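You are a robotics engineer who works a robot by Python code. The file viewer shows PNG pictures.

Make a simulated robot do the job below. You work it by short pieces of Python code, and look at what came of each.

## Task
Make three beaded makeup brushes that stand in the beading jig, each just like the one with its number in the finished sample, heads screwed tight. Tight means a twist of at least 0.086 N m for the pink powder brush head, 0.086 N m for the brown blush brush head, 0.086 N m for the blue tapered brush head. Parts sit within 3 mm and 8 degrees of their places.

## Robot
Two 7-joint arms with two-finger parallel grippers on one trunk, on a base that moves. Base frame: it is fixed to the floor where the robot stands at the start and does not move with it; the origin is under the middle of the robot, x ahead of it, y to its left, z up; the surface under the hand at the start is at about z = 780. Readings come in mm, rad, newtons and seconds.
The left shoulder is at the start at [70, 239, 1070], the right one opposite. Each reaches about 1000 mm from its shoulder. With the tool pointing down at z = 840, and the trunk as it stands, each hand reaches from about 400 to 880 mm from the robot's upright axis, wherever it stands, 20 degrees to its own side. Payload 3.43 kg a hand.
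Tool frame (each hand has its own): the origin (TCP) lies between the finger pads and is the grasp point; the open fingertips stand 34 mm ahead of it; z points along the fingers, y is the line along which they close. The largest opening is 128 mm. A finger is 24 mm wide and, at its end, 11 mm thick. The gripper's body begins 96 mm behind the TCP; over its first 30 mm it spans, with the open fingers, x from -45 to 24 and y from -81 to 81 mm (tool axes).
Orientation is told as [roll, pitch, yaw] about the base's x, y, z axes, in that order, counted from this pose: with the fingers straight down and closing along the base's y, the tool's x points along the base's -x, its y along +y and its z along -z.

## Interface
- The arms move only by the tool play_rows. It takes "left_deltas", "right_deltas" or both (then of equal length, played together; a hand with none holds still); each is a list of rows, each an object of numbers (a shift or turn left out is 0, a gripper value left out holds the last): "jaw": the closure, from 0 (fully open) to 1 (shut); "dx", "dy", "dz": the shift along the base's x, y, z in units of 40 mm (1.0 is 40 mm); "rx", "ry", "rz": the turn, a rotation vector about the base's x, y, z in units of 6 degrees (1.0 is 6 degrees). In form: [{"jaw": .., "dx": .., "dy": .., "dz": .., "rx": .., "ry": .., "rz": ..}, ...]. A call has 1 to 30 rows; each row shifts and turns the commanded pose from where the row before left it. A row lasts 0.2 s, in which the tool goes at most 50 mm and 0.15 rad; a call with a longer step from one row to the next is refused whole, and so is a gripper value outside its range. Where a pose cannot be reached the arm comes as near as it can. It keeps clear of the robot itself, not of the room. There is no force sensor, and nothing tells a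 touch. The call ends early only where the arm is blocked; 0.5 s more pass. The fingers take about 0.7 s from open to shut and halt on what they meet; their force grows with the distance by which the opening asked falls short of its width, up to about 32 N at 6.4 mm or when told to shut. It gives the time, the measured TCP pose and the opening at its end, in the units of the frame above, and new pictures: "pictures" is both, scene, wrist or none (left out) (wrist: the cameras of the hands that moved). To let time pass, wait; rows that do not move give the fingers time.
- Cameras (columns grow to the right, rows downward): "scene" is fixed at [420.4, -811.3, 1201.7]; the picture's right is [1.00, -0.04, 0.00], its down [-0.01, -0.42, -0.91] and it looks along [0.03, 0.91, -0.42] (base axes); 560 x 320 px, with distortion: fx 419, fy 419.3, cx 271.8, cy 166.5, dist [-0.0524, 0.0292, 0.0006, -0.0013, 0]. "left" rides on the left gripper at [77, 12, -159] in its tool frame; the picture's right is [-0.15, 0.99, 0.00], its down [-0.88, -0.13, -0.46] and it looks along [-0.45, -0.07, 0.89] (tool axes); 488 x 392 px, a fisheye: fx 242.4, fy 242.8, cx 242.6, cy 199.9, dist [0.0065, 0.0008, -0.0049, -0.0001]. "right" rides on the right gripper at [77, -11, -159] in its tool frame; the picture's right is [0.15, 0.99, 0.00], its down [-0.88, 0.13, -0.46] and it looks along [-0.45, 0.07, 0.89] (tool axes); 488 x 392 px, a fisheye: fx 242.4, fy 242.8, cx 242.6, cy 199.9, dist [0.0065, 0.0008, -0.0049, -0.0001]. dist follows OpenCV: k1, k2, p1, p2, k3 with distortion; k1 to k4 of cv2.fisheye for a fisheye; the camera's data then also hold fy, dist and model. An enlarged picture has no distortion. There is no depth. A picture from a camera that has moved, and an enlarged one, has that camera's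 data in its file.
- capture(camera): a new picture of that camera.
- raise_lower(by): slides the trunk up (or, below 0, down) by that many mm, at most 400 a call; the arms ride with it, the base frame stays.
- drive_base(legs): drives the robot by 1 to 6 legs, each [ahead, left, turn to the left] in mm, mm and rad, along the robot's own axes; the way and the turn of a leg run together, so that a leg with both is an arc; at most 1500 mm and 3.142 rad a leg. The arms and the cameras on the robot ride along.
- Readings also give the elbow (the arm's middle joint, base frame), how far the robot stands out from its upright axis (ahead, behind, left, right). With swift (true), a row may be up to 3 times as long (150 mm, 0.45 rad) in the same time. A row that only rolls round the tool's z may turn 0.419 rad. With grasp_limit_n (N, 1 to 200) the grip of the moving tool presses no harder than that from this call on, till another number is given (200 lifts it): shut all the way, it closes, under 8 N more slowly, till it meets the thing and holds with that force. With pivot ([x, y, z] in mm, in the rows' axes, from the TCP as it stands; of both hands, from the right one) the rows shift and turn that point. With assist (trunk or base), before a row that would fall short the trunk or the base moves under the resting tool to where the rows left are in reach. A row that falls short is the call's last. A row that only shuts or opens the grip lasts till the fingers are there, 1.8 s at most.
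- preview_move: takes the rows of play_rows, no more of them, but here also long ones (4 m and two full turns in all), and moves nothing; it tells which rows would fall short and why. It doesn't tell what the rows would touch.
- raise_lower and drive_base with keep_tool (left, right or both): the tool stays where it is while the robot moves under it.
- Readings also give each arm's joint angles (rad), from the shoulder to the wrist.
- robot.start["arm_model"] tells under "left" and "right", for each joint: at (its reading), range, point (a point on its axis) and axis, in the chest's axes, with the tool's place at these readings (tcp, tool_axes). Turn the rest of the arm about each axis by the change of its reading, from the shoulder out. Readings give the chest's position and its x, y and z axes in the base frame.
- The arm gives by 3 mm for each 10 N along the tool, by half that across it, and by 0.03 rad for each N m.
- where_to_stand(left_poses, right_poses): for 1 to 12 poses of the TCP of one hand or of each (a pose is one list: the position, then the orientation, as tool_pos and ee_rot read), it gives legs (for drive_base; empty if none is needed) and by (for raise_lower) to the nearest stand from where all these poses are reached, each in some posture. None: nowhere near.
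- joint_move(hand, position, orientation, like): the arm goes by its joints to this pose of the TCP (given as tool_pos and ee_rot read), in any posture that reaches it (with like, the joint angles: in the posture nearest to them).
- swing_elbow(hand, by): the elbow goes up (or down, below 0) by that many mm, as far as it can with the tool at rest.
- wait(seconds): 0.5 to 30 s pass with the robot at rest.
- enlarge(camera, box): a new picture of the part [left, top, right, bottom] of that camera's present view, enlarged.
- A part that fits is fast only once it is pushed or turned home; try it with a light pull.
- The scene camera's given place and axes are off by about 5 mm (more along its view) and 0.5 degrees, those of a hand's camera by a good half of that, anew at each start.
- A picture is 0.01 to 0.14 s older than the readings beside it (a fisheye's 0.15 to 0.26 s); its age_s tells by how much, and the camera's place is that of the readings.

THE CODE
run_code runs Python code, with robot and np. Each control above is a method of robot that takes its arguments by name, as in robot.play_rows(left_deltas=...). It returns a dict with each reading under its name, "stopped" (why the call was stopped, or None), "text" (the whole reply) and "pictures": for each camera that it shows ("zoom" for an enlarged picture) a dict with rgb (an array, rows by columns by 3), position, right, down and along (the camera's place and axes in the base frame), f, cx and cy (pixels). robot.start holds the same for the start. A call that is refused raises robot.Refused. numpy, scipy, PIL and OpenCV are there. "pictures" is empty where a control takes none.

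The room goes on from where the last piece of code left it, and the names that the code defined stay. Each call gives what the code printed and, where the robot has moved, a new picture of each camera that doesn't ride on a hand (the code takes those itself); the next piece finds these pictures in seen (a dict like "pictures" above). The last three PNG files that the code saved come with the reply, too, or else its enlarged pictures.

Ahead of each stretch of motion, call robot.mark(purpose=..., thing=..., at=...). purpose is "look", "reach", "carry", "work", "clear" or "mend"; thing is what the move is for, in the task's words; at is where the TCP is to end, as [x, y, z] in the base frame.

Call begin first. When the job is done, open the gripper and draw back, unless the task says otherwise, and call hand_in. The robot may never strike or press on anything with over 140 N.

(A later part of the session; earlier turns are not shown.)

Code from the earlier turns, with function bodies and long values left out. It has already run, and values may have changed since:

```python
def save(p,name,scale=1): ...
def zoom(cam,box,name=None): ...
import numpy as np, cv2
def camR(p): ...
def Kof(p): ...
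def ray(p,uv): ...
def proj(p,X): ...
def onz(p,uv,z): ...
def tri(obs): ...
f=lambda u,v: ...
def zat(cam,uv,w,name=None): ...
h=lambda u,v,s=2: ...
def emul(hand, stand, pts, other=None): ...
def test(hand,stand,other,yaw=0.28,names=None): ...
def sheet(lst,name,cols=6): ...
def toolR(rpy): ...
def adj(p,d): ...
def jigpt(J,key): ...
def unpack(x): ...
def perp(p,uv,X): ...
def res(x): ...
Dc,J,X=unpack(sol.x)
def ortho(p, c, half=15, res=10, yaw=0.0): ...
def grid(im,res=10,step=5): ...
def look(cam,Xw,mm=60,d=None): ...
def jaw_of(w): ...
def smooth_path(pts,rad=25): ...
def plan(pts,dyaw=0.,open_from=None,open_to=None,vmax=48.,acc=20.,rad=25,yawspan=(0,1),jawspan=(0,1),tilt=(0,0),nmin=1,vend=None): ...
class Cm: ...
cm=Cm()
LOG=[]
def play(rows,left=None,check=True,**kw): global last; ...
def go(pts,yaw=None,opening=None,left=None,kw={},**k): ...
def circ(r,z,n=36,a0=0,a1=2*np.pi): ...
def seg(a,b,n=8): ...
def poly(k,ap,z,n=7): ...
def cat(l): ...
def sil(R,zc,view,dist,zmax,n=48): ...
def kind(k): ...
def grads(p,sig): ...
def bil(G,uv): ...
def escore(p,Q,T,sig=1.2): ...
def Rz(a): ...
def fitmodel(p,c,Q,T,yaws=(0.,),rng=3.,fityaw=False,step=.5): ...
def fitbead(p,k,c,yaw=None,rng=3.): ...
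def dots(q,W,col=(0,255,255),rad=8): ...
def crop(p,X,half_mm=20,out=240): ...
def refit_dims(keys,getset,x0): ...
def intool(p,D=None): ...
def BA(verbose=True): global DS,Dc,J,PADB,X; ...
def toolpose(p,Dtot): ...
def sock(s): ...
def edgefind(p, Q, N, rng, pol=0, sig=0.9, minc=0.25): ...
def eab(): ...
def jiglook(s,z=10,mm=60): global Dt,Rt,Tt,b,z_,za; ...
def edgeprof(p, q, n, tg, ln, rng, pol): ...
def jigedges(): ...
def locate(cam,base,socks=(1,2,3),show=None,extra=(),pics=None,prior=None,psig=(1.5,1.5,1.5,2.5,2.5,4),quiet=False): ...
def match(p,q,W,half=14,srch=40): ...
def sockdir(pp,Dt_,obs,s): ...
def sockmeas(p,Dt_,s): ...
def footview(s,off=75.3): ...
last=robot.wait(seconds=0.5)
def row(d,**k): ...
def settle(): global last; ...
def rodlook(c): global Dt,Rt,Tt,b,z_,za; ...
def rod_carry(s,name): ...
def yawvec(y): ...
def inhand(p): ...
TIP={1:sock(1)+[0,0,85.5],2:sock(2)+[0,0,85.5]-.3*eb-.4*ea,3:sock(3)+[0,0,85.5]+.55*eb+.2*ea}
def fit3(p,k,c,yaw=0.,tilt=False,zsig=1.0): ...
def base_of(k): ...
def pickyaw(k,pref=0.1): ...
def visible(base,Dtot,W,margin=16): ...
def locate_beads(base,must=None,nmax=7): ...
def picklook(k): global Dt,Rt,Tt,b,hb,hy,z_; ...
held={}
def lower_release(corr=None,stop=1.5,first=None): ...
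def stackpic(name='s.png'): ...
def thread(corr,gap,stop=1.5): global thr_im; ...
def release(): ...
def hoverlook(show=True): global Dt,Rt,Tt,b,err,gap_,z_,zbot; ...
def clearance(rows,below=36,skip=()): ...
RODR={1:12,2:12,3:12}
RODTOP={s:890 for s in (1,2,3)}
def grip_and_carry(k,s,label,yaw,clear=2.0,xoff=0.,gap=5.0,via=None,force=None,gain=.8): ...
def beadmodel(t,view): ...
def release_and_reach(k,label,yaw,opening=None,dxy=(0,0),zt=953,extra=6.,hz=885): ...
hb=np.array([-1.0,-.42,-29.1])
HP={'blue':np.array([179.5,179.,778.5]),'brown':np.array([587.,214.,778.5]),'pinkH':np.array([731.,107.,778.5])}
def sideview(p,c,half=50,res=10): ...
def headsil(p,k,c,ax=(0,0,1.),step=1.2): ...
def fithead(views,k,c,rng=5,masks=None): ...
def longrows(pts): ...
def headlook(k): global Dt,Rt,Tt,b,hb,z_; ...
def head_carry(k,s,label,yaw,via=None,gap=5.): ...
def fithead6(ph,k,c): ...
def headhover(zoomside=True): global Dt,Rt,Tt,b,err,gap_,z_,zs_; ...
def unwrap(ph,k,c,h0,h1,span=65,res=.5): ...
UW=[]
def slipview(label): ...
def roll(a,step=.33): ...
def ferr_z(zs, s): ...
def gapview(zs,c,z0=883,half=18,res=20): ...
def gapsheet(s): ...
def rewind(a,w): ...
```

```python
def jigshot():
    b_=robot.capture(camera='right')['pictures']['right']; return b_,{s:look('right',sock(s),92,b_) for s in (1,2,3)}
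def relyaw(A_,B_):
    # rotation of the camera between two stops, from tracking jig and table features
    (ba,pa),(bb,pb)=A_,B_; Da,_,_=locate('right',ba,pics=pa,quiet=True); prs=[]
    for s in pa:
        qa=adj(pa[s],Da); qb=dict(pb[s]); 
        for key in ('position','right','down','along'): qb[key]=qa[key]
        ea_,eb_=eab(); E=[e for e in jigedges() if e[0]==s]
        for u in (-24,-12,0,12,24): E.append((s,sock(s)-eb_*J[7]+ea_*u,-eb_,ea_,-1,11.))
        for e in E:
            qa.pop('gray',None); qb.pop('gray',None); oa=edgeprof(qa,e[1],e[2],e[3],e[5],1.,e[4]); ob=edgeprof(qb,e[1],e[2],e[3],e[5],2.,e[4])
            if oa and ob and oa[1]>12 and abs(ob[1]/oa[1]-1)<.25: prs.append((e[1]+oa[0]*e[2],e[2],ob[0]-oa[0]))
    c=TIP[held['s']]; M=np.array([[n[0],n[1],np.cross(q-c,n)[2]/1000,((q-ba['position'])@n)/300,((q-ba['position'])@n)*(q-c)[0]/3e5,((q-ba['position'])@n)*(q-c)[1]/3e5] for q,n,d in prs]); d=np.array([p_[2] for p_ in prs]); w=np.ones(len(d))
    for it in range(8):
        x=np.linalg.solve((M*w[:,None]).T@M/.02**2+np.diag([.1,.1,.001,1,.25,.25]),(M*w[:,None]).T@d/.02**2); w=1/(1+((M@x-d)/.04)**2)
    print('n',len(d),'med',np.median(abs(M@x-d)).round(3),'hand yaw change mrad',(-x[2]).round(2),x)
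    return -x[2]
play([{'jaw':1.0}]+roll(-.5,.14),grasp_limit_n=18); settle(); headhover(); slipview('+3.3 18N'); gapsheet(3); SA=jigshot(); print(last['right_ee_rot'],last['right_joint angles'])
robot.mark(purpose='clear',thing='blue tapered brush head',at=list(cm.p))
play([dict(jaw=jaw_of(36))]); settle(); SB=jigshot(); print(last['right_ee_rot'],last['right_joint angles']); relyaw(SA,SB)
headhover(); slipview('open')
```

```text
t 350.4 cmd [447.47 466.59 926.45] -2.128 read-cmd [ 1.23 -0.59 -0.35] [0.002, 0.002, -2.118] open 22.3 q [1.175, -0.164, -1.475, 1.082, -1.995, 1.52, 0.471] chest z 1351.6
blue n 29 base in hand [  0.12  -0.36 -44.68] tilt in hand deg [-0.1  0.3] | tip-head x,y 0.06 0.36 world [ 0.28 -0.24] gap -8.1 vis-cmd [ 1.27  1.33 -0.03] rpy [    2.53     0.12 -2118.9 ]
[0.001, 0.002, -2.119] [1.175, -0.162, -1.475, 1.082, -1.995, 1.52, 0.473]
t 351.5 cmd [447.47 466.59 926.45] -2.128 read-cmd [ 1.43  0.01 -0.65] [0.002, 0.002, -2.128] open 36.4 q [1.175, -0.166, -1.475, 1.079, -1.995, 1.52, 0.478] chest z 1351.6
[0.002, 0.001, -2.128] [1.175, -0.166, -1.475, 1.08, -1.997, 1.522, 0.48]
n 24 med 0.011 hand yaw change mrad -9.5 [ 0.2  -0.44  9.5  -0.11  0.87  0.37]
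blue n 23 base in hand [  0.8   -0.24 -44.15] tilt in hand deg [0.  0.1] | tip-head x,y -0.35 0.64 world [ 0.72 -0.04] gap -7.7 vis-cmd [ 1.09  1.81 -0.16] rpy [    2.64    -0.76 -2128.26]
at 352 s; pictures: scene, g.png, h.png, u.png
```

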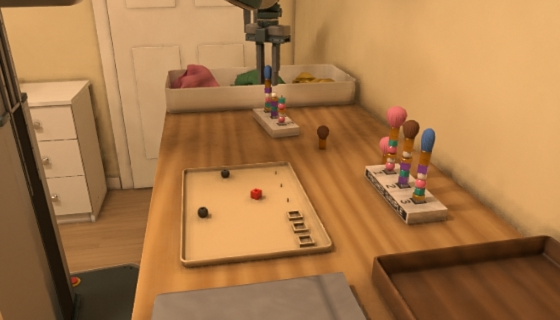

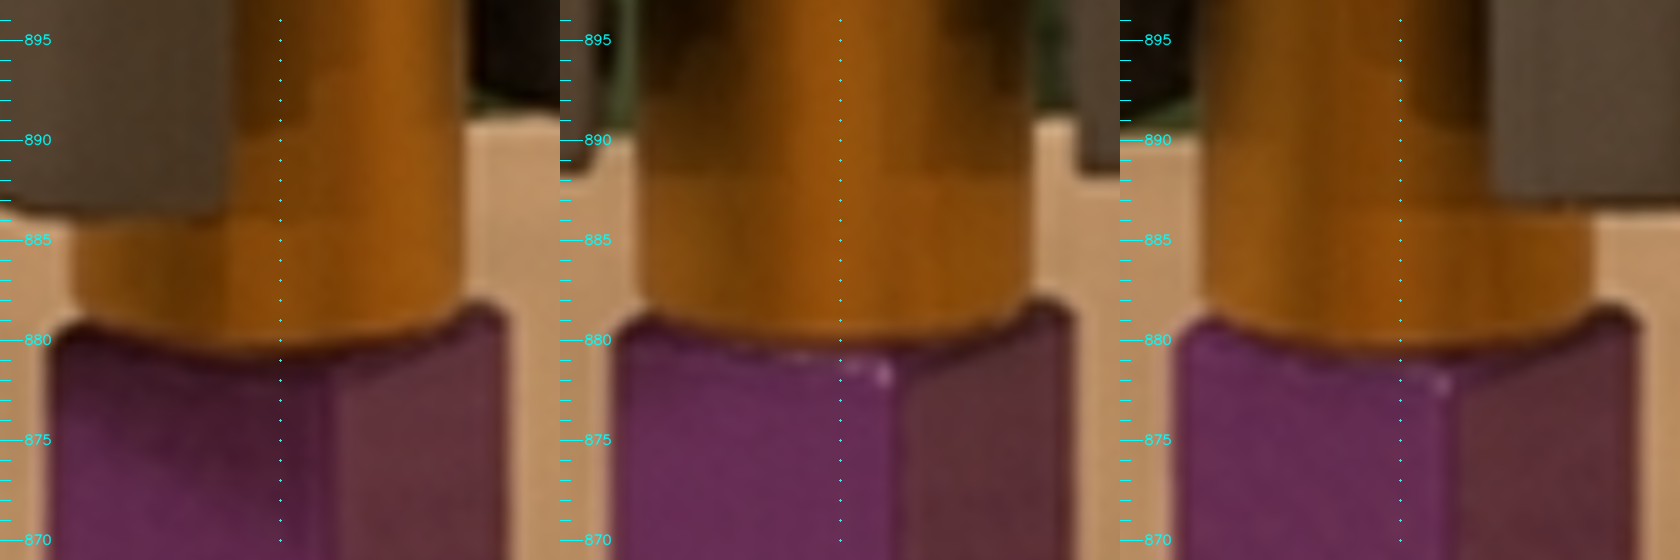

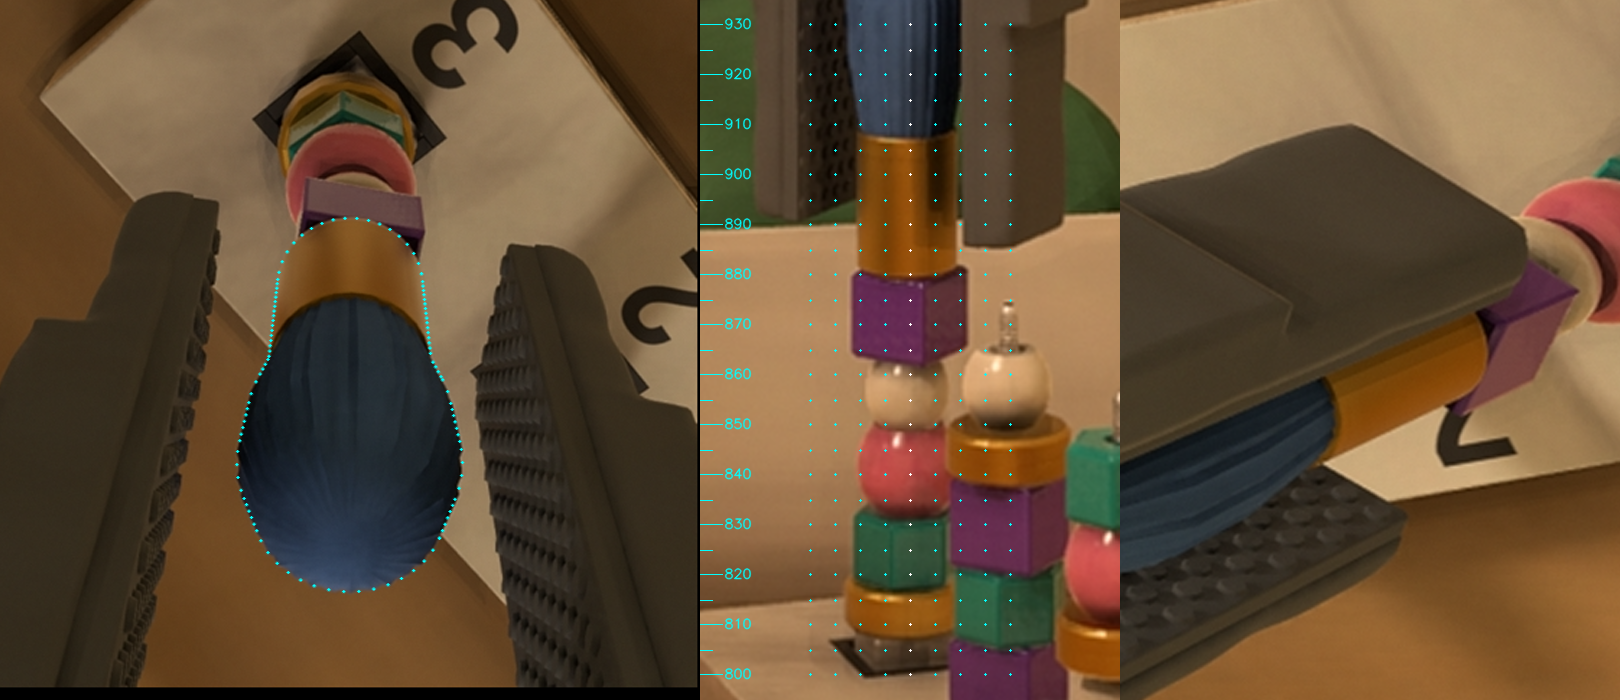

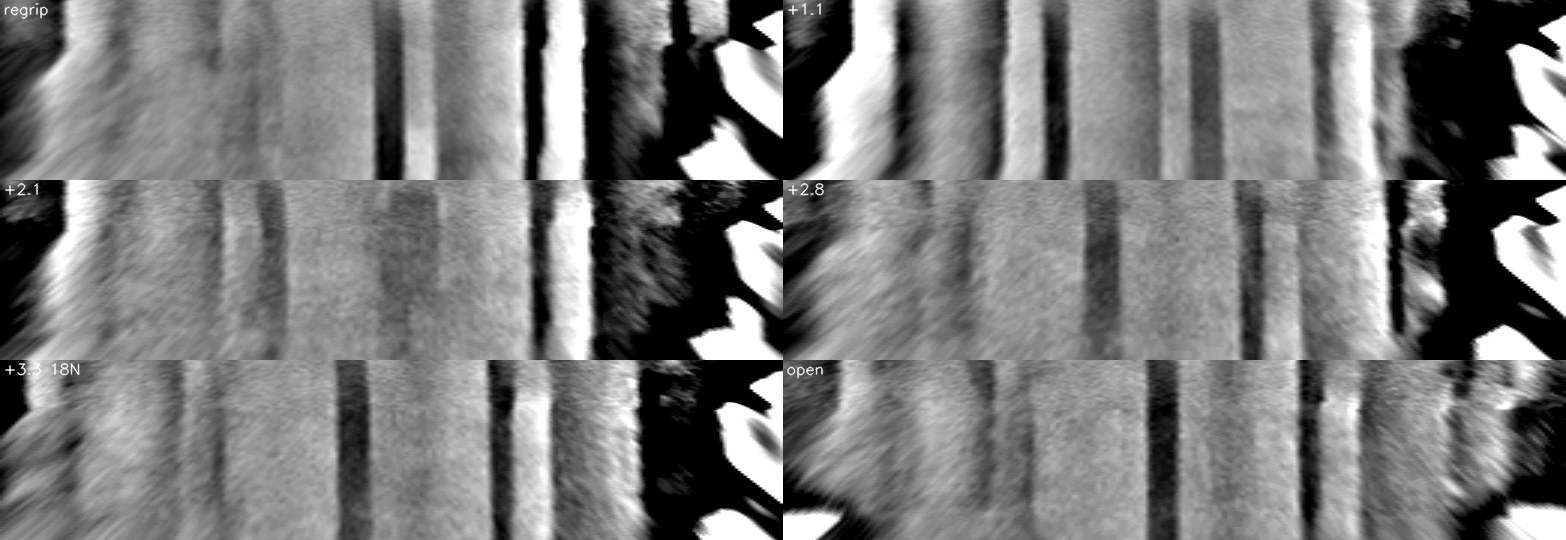

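```python
held.clear(); RODTOP[3]=952; RODR[3]=13; TORQ={'blue':.32}
B=HP['brown']; tgt=np.array([B[0]-.8,B[1]+.5,846.5])
robot.mark(purpose='reach',thing='brown blush brush head',at=[B[0],B[1],842.5])
d=tgt-cm.p; d[2]=0; d/=np.linalg.norm(d); v=cm.p+75*d
rows=plan([cm.p,[cm.p[0],cm.p[1],1012],[v[0],v[1],1012],[tgt[0],tgt[1],915],tgt],-.5-cm.yaw,cm.open,54,rad=[18,50,30],yawspan=(.22,.95),jawspan=(.25,.6),acc=16,vmax=40)
print(len(rows),clearance(rows,34,skip=['rod3','brown'])); play(rows); settle(); headlook('brown')
```

```text
17 {'rod1': 44, 'rod2': 24}
t 355.8 cmd [584.72 217.11 846.5 ] -0.500 read-cmd [ 0.68  0.09 -0.6 ] [-0.006, 0.003, -0.497] open 54.7 q [1.168, 0.328, -1.602, 1.225, -1.885, 1.295, -1.44] chest z 1350.5
brown base in hand [  0.88  -0.84 -67.43] tips above base 33.4
at 356 s; pictures: scene, p.png
```

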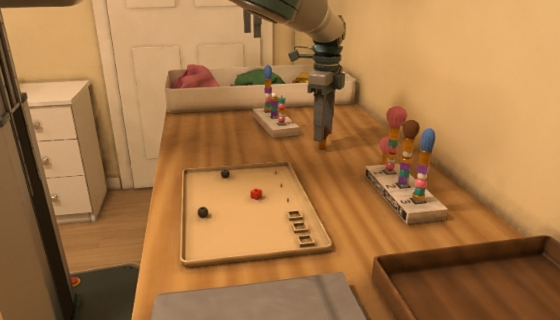

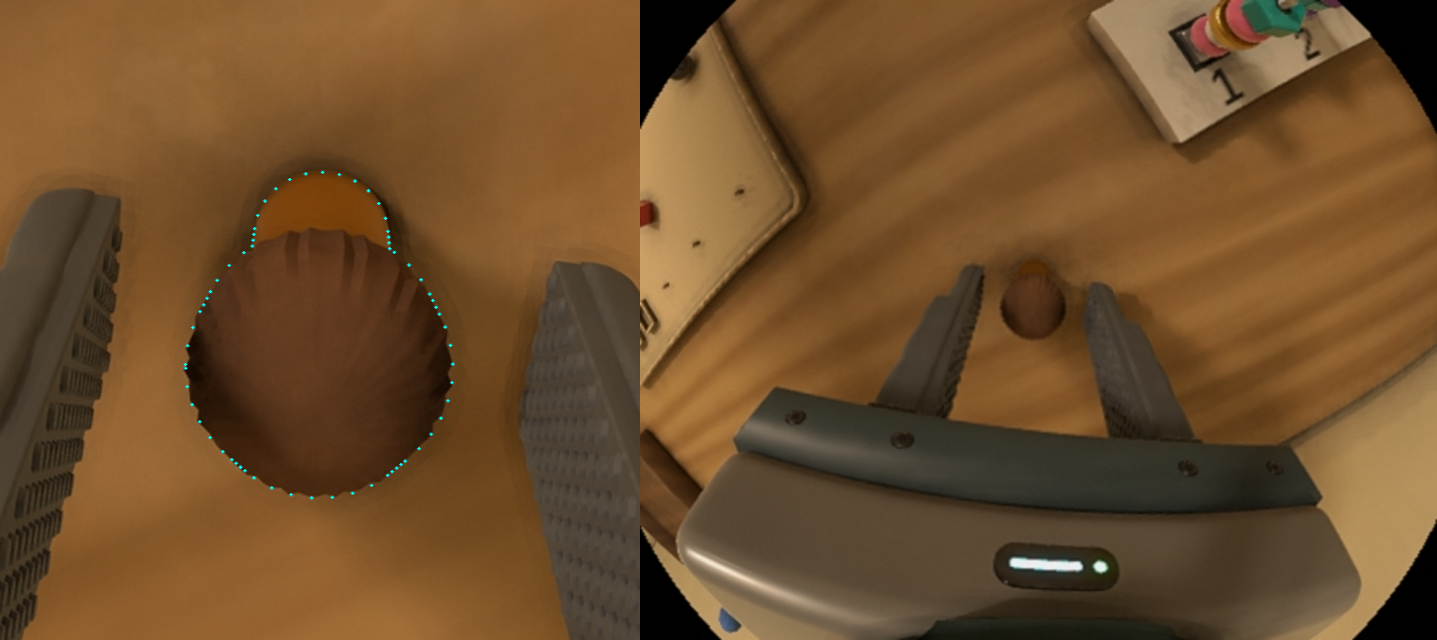

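```python
import inspect
ex,ey=yawvec(cm.yaw)
d=.85*(hb[0]*ex+hb[1]*ey)+[0,0,-3.4]
robot.mark(purpose='reach',thing='brown blush brush head',at=list(map(float,cm.p+d)))
play([row(d*.6,jaw=jaw_of(47)),row(d*.4,jaw=jaw_of(42))]); settle(); headlook('brown')
```

```text
t 356.9 cmd [585.03 216.13 843.1 ] -0.500 read-cmd [ 0.37 -0.03 -1.6 ] [-0.003, 0.003, -0.499] open 41.4 q [1.162, 0.33, -1.602, 1.222, -1.887, 1.29, -1.44] chest z 1350.5
brown base in hand [  0.61  -0.15 -63.89] tips above base 29.9
at 357 s; pictures: scene, p.png
```

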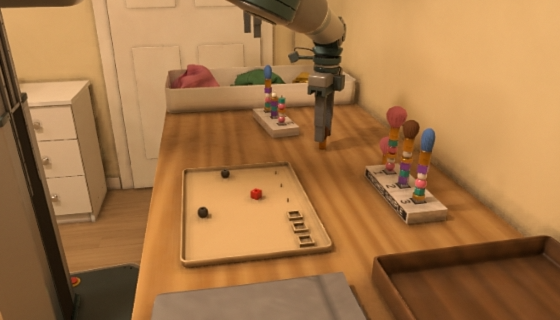

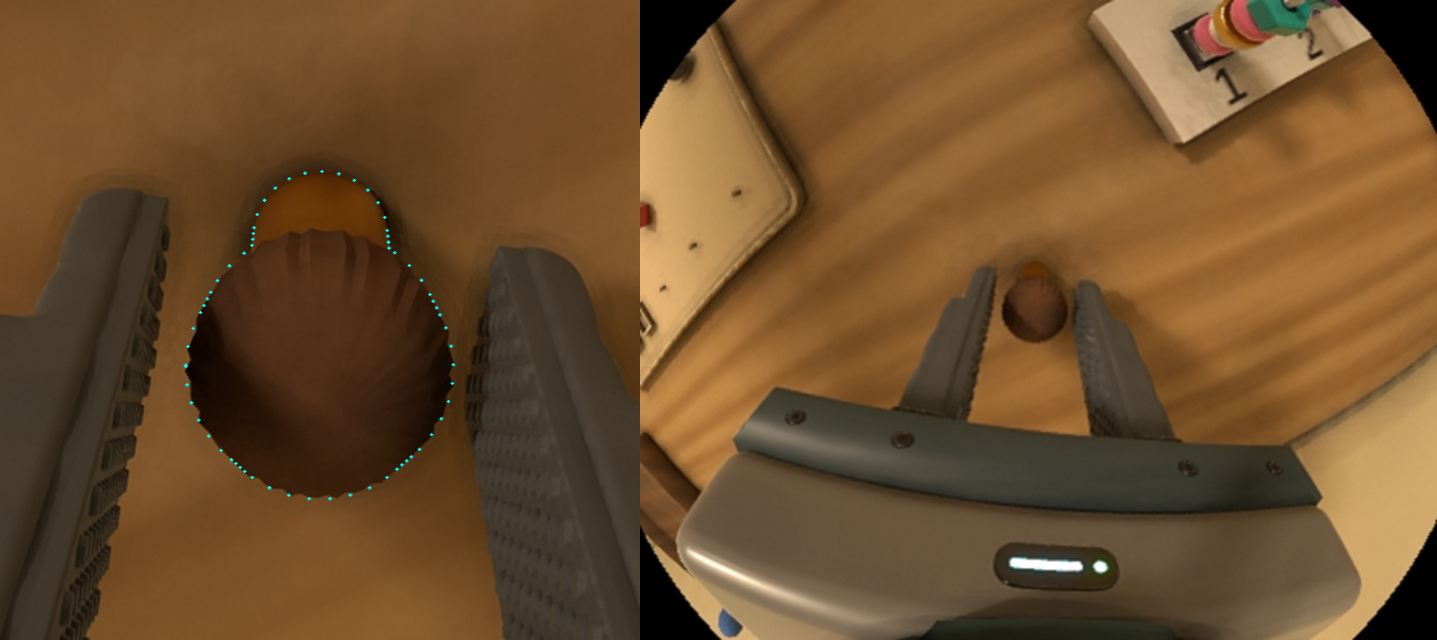

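```python
d=.8*(hb[0]*ex+hb[1]*ey)
play([row(d),{'jaw':1.0}],grasp_limit_n=11); settle(); headlook('brown')
```

```text
t 358.9 cmd [585.4  215.79 843.1 ] -0.500 read-cmd [ 0.6   0.41 -0.5 ] [-0.003, 0.002, -0.499] open 30.3 q [1.162, 0.328, -1.602, 1.218, -1.887, 1.29, -1.443] chest z 1350.5
brown base in hand [  0.12   0.19 -64.26] tips above base 30.3
at 359 s; pictures: scene, p.png
```

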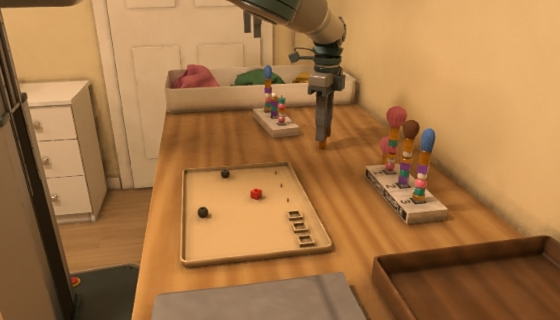

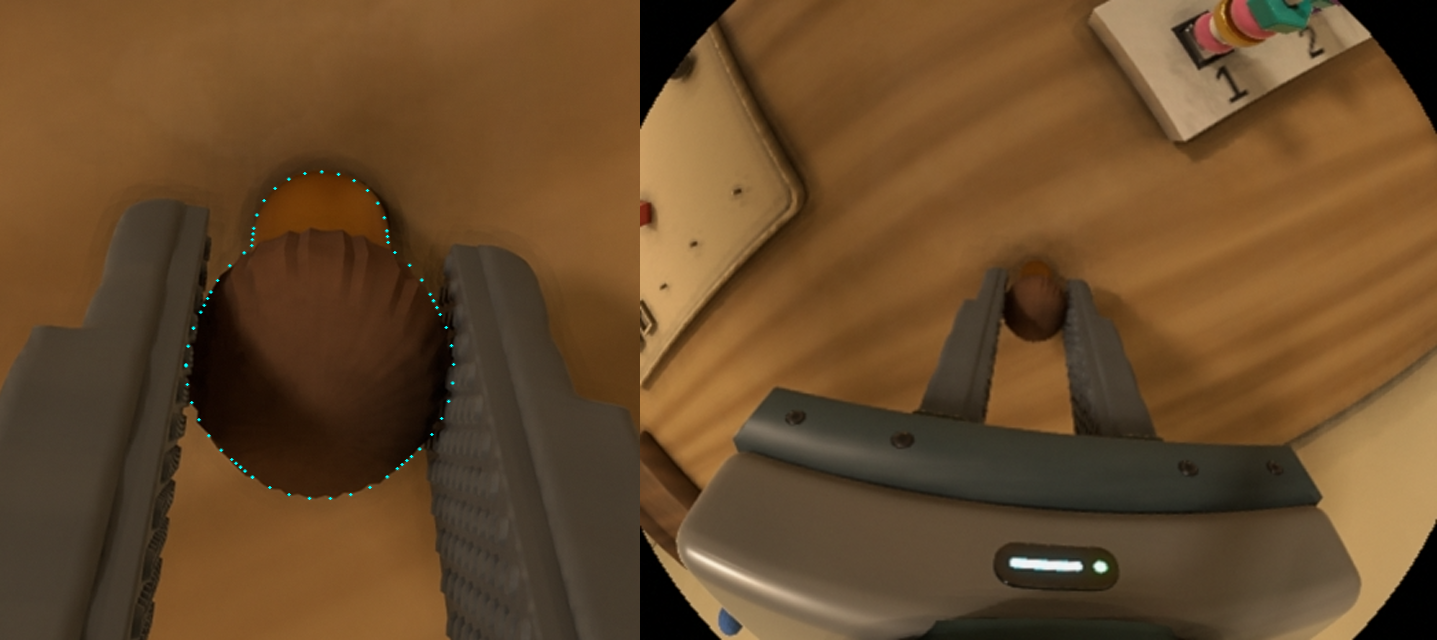

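```python
print(robot.start['arm_model']['right'].keys() if isinstance(robot.start['arm_model']['right'],dict) else '')
OFFJ=np.array([1.3,.6,-1.0]); GV=[]; UW=[]
head_carry('brown',2,'brown blush brush head',1.12,via=[[cm.p[0],cm.p[1],cm.p[2]+95],[535,305,988]]); headhover()
```

```text
dict_keys(['at', 'range', 'point', 'axis', 'slides', 'tcp', 'tool_axes'])
clearance {'rod1': 28, 'rod3': 25}
t 363.5 cmd [464.67 403.81 960.11] 1.120 read-cmd [ 1.93  1.69 -1.51] [0.002, -0.001, 1.119] open 30.3 q [1.353, 0.007, -1.674, 1.318, -1.761, 1.414, -2.667] chest z 1350.4
brown n 26 base in hand [  0.07   0.21 -64.7 ] tilt in hand deg [ 0.4 -0.2] | tip-head x,y -0.56 -0.75 world [ 0.43 -0.83] gap 3.3 vis-cmd [ 0.99  1.19 -2.28] rpy [   0.05   -1.36 1119.07]
at 364 s; pictures: scene, h.png
```

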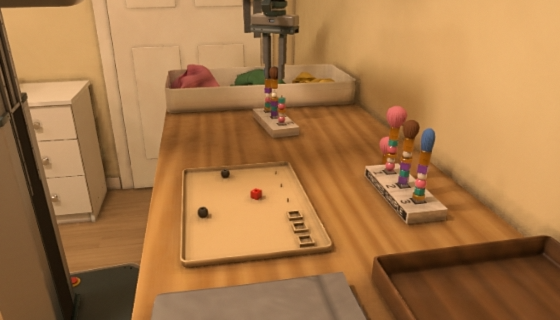

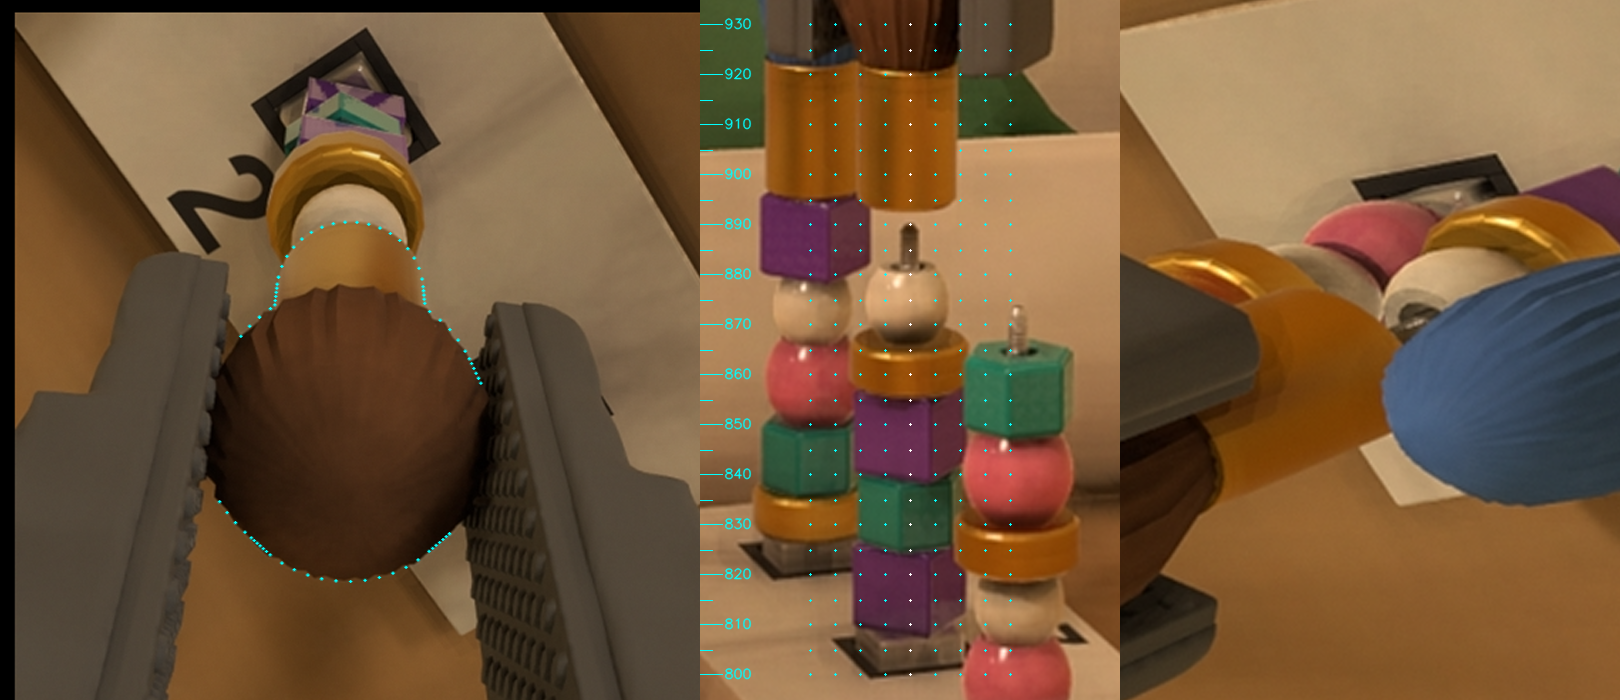

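```python
print(robot.start['arm_model']['right']['range'])
d=np.r_[.8*err[:2],-2.4]
play([row(d)]); settle(); headhover(); gapsheet(2)
```

```text
[[-1.15192, 2.96706], [-0.40143, 2.56563], [-2.56563, 2.56563], [0.03491, 2.51327], [-2.86234, 2.86234], [-2.00713, 2.00713], [-3.00197, 3.00197]]
t 364.6 cmd [465.02 403.15 957.71] 1.120 read-cmd [ 1.18  1.35 -1.11] [0.002, -0.001, 1.119] open 30.3 q [1.349, 0.007, -1.676, 1.318, -1.763, 1.412, -2.667] chest z 1350.4
brown n 26 base in hand [  0.06   0.21 -64.87] tilt in hand deg [ 0.5 -0.2] | tip-head x,y 0.24 -0.41 world [0.47 0.04] gap 0.8 vis-cmd [ 0.76  0.81 -2.19] rpy [   3.33   -3.09 1119.55]
at 365 s; pictures: scene, h.png, g.png
```

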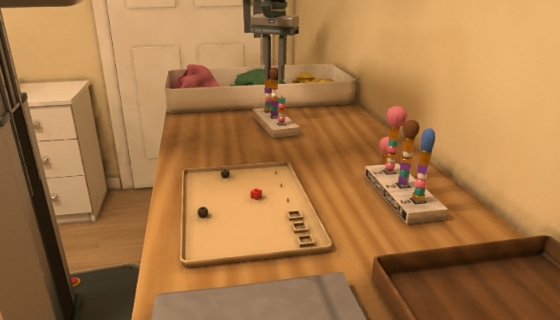

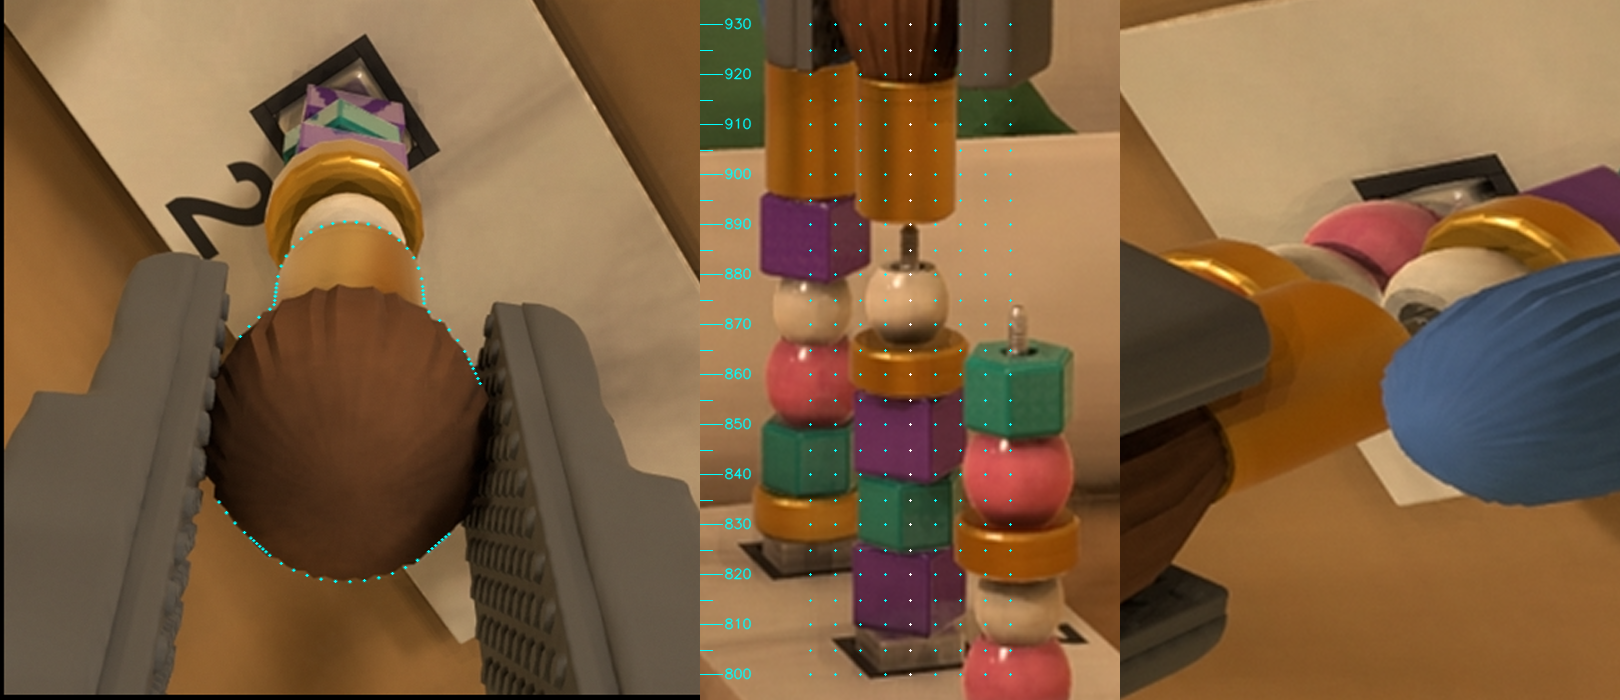

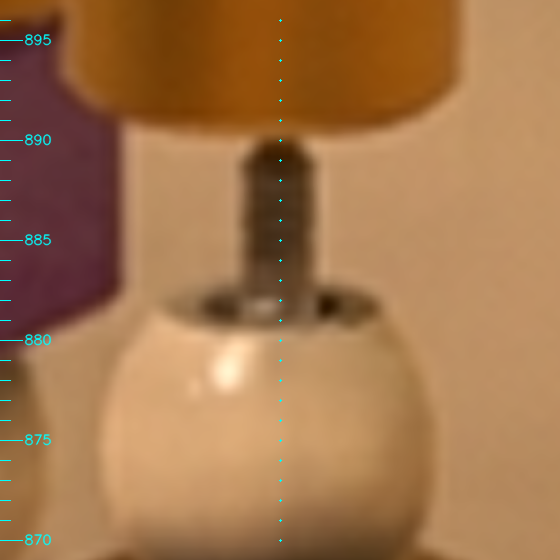

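```python
print(ferr_z(zs_,2)); print([ (np.round(l[0],2),round(l[1],2)) for l in LOG[-26:]])
```

```text
(np.float64(920.6), np.float64(893.05))
[(array([176.71, 177.04, 825.3 ]), np.float64(0.5)), (array([176.98, 177.18, 825.3 ]), np.float64(0.5)), (array([447.54, 467.22, 943.05]), np.float64(1.2)), (array([447.84, 467.12, 933.35]), np.float64(1.2)), (array([447.84, 467.12, 929.85]), np.float64(1.2)), (array([447.84, 467.12, 929.85]), np.float64(-1.7)), (array([447.84, 466.72, 928.85]), np.float64(-4.5)), (array([447.84, 466.72, 929.75]), np.float64(1.2)), (array([447.47, 466.59, 929.75]), np.float64(1.2)), (array([447.47, 466.59, 928.45]), np.float64(-0.81)), (array([447.47, 466.59, 927.65]), np.float64(-4.51)), (array([447.47, 466.59, 928.15]), np.float64(1.19)), (array([447.47, 466.59, 927.25]), np.float64(-1.72)), (array([447.47, 466.59, 926.65]), np.float64(-3.22)), (array([447.47, 466.59, 926.65]), np.float64(-4.57)), (array([447.47, 466.59, 927.15]), np.float64(1.18)), (array([447.47, 466.59, 926.45]), np.float64(0.07)), (array([447.47, 466.59, 926.45]), np.float64(-0.93)), (array([447.47, 466.59, 926.45]), np.float64(-1.63)), (array([447.47, 466.59, 926.45]), np.float64(-2.13)), (array([447.47, 466.59, 926.45]), np.float64(-2.13)), (array([584.72, 217.11, 846.5 ]), np.float64(-0.5)), (array([585.03, 216.13, 843.1 ]), np.float64(-0.5)), (array([585.4 , 215.79, 843.1 ]), np.float64(-0.5)), (array([464.67, 403.81, 960.11]), np.float64(1.12)), (array([465.02, 403.15, 957.71]), np.float64(1.12))]
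at 365 s; pictures: none, as the robot has not moved
```

```python
play([row([.6,0,-1.5]),row([0,0,-3]),row([0,0,-2.5])]); settle(); headhover(); gapsheet(2); print(ferr_z(zs_,2))
```

```text
t 366.0 cmd [465.62 403.15 950.71] 1.120 read-cmd [ 0.48 -0.15 -1.01] [0.002, 0.001, 1.119] open 30.3 q [1.34, 0.007, -1.681, 1.307, -1.768, 1.403, -2.672] chest z 1350.4
brown n 27 base in hand [  0.04   0.23 -64.82] tilt in hand deg [ 0.5 -0.3] | tip-head x,y 0.3 0.15 world [-0.    0.33] gap -5.7 vis-cmd [ 0.6   0.67 -1.71] rpy [   1.59   -1.42 1119.38]
(np.float64(913.85), np.float64(885.25))
at 366 s; pictures: scene, h.png, g.png
```

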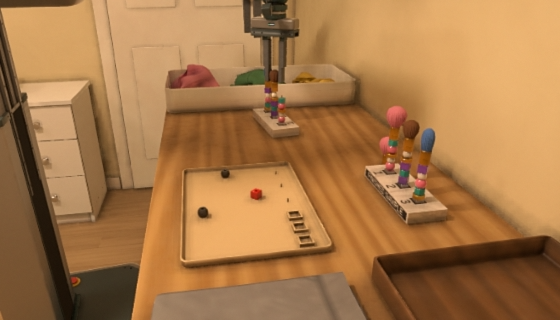

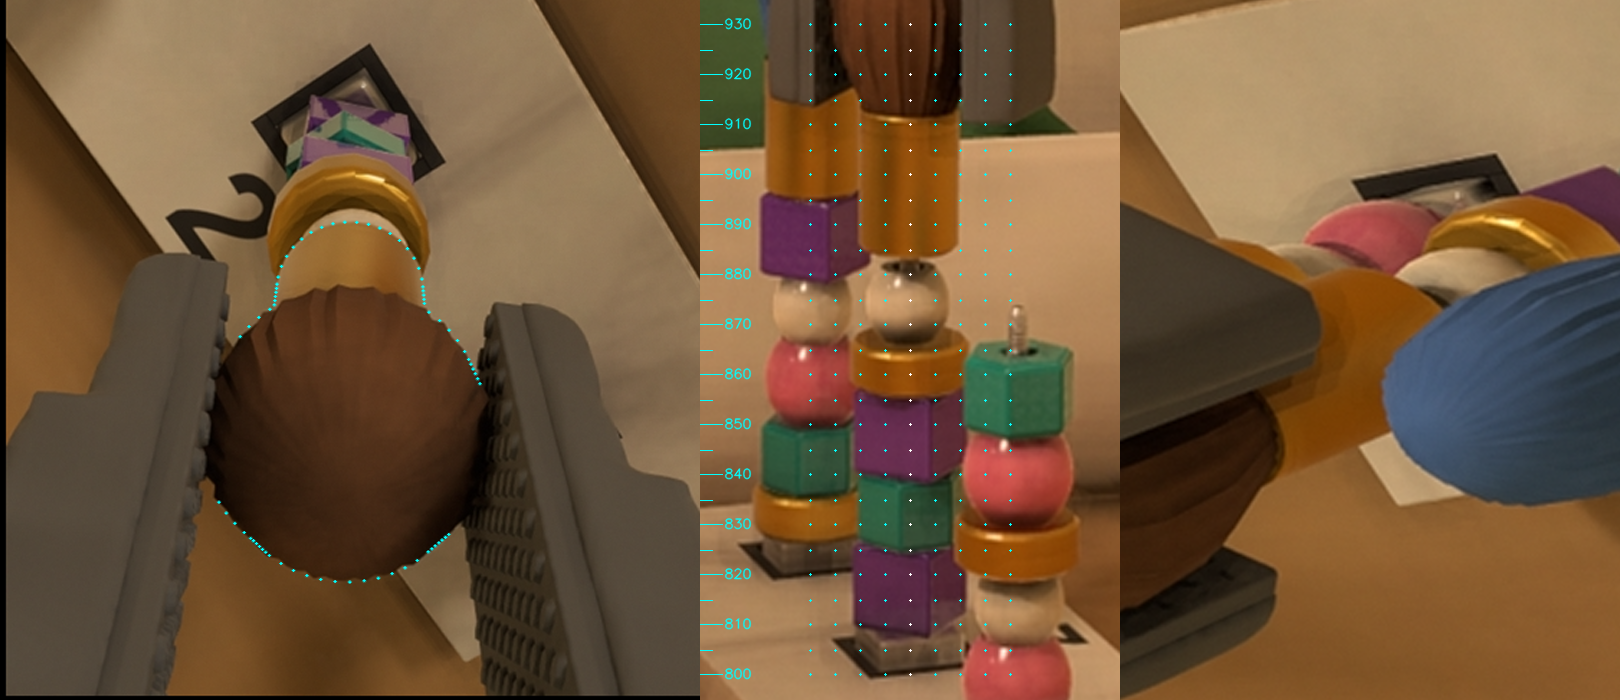

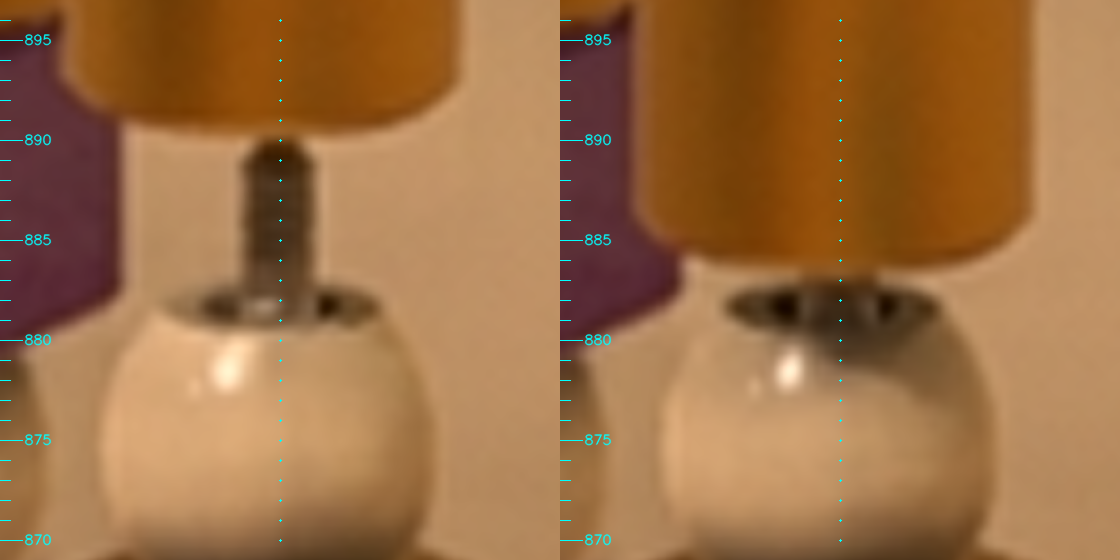

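```python
slipview('b0')
robot.mark(purpose='work',thing='brown blush brush head',at=[float(cm.p[0]),float(cm.p[1]),947.2])
a=5.55; rr=roll(-a); 
for r_ in rr: r_['dz']=float(-1.0/40*r_['rz']/sum(x['rz'] for x in rr))
play([row([0,.1,-2.3])]+rr); settle(); headhover(); gapsheet(2); print(ferr_z(zs_,2)); slipview('b1'); tot=a
```

```text
t 370.7 cmd [465.62 403.25 947.41] -4.430 read-cmd [1.48 0.95 0.49] [0.005, -0.003, 1.845] open 30.3 q [0.974, -0.063, -1.093, 1.299, -2.306, 1.817, 2.67] chest z 1351.3
brown n 32 base in hand [ -0.68  -0.57 -64.86] tilt in hand deg [1.4 0.7] | tip-head x,y 1.39 1.05 world [-1.4   1.04] gap -7.8 vis-cmd [ 1.4   0.46 -0.44] rpy [   4.91   -3.88 1843.86]
(np.float64(911.5), np.float64(883.5))
at 371 s; pictures: scene, h.png, g.png, u.png
```

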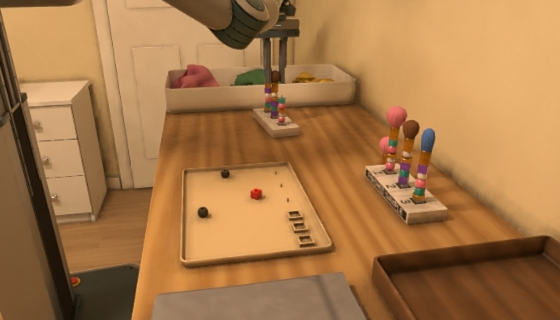

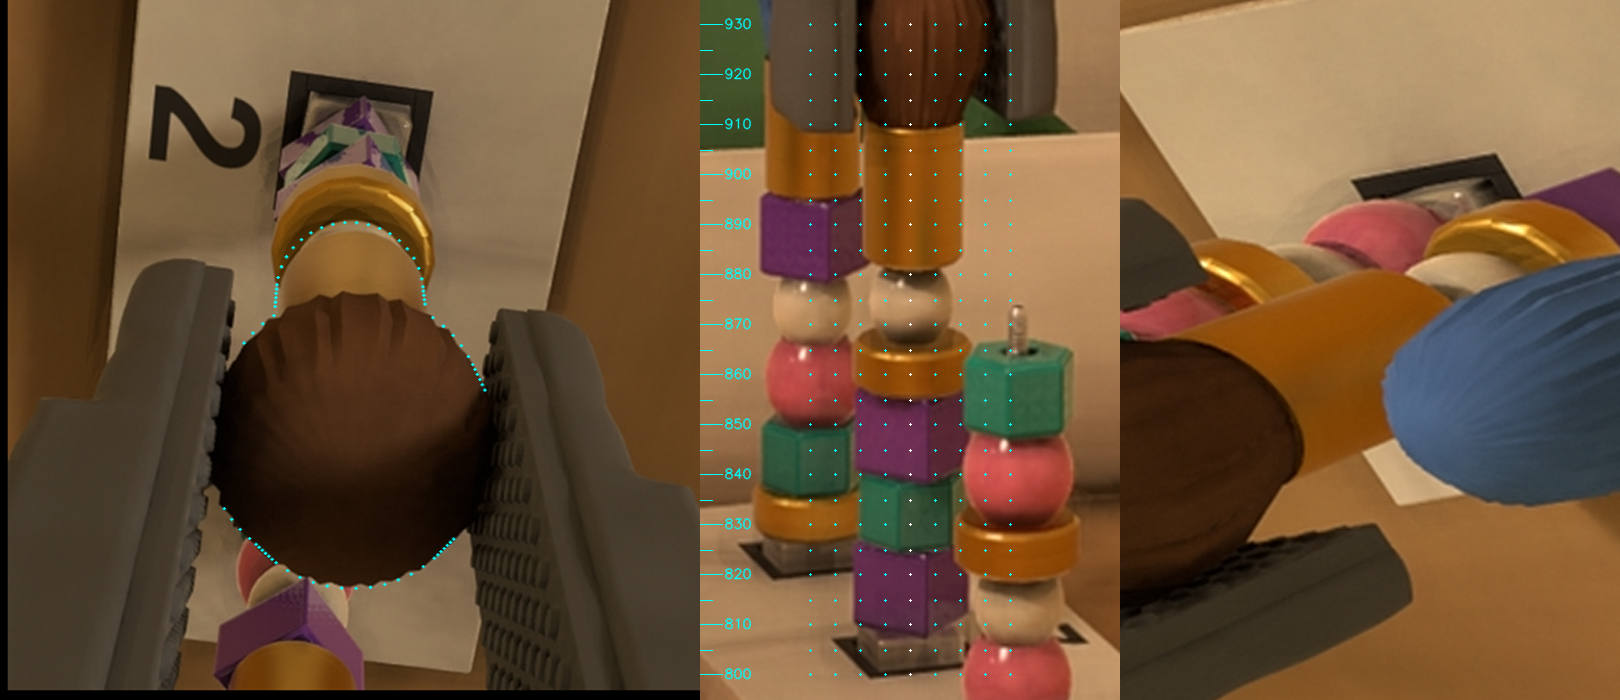

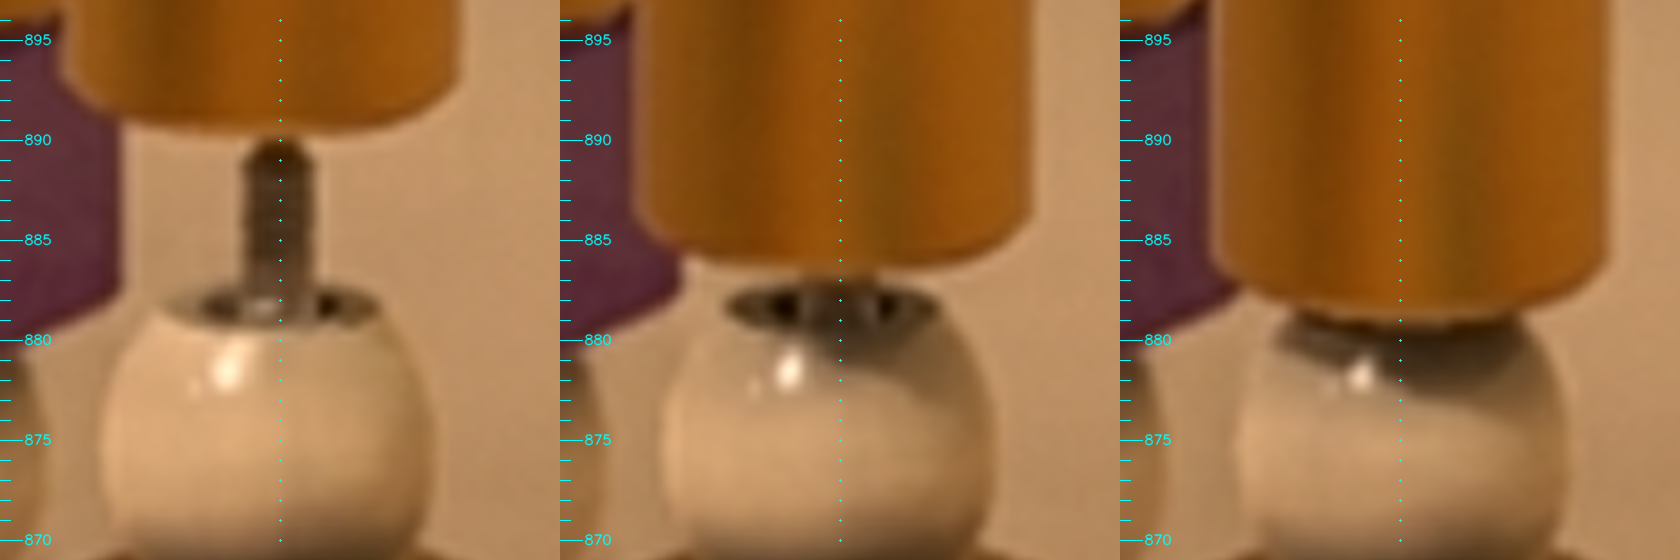

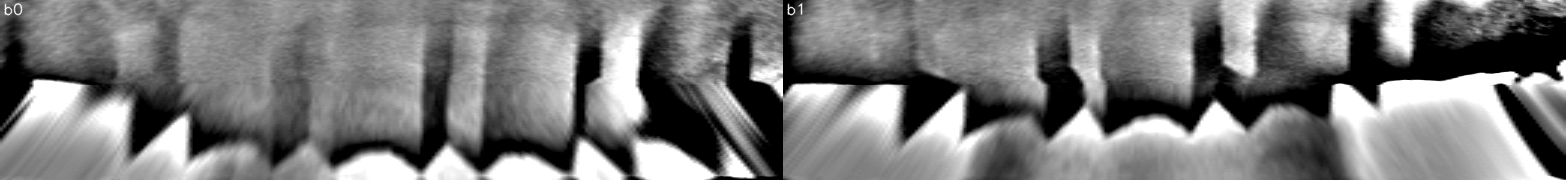

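```python
play([row([0,0,.5]),dict(jaw=jaw_of(42))]+roll(5.6,.41)); settle(); headhover(); print(ferr_z(zs_,2))
```

```text
t 375.2 cmd [465.62 403.25 947.91] 1.170 read-cmd [ 0.58  0.65 -2.01] [0.002, 0.001, 1.171] open 42.1 q [1.349, 0.003, -1.7, 1.302, -1.754, 1.389, -2.723] chest z 1350.9
brown n 28 base in hand [ -0.35   0.94 -64.21] tilt in hand deg [2.2 0.1] | tip-head x,y 0.59 -0.25 world [0.46 0.44] gap -8.5 vis-cmd [ 0.82  0.67 -2.38] rpy [  -1.1    -0.52 1167.95]
(np.float64(911.85), np.float64(883.8))
at 376 s; pictures: scene, h.png
```

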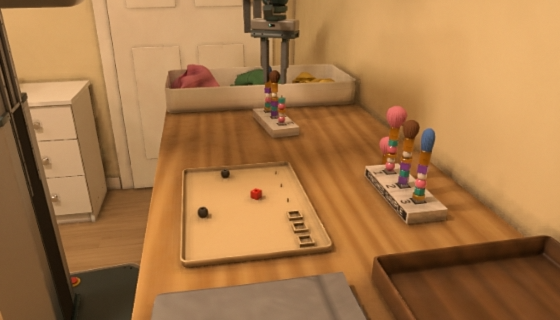

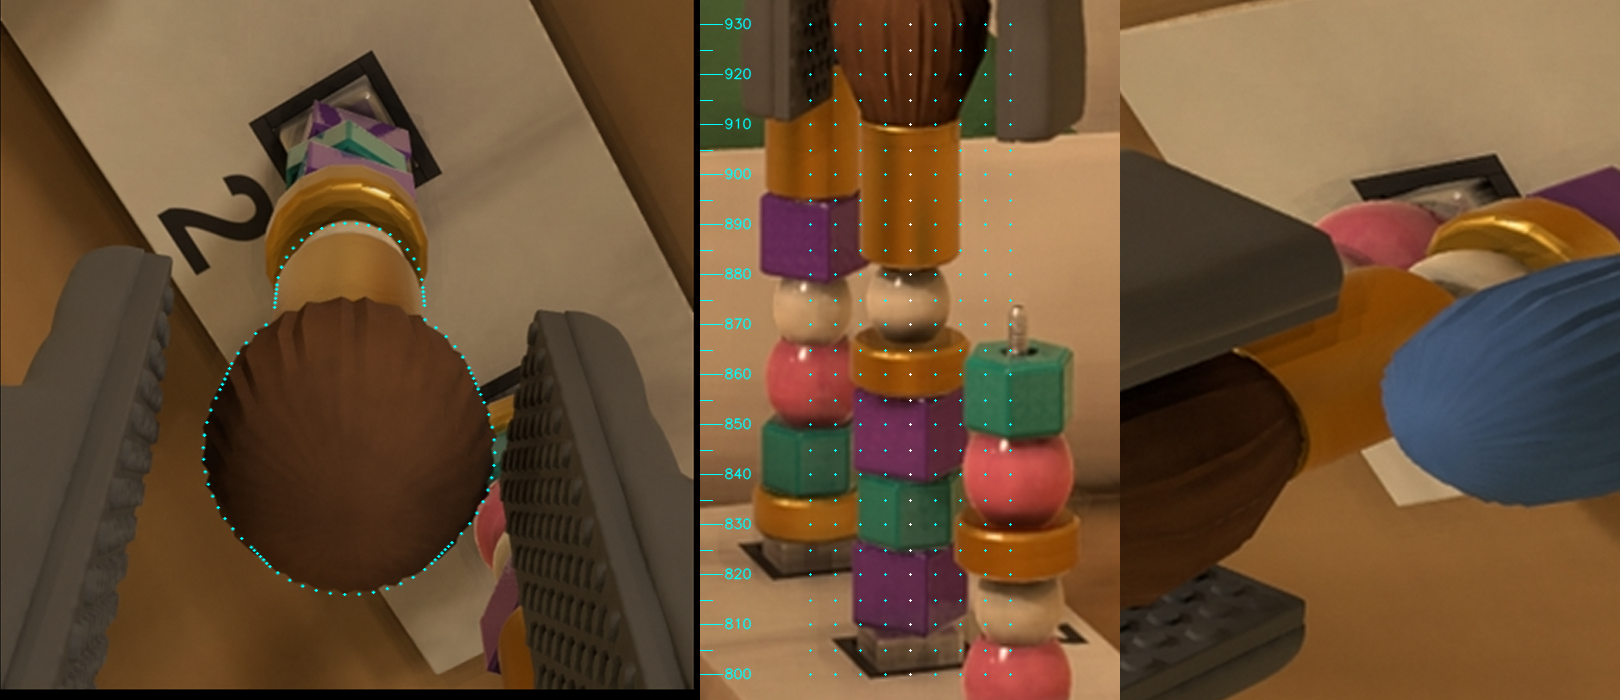

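```python
def stroke(a,feed,first=.5):
    rr=roll(-a); S=sum(x['rz'] for x in rr)
    for r_ in rr: r_['dz']=float(-(feed-first)/40*r_['rz']/S)
    rr[0]['dz']-=first/40
    return rr
play([row([-.6,.3,0]),{'jaw':1.0}]+stroke(5.65,1.8)); tot+=5.65
settle(); headhover(); gapsheet(2); print(ferr_z(zs_,2),tot); slipview('b2')
```

```text
t 381.2 cmd [465.02 403.55 946.11] -4.480 read-cmd [ 2.68  0.75 -0.91] [-0.002, -0.002, 1.799] open 30.7 q [0.974, -0.059, -1.101, 1.306, -2.304, 1.812, 2.723] chest z 1351.3
brown n 32 base in hand [  0.63  -0.17 -63.58] tilt in hand deg [0.2 0.3] | tip-head x,y -0.09 0.19 world [-0.16 -0.13] gap -9.0 vis-cmd [ 1.24 -0.07 -1.66] rpy [   0.89   -7.01 1797.62]
(np.float64(910.65), np.float64(882.65)) 11.2
at 382 s; pictures: scene, h.png, g.png, u.png
```

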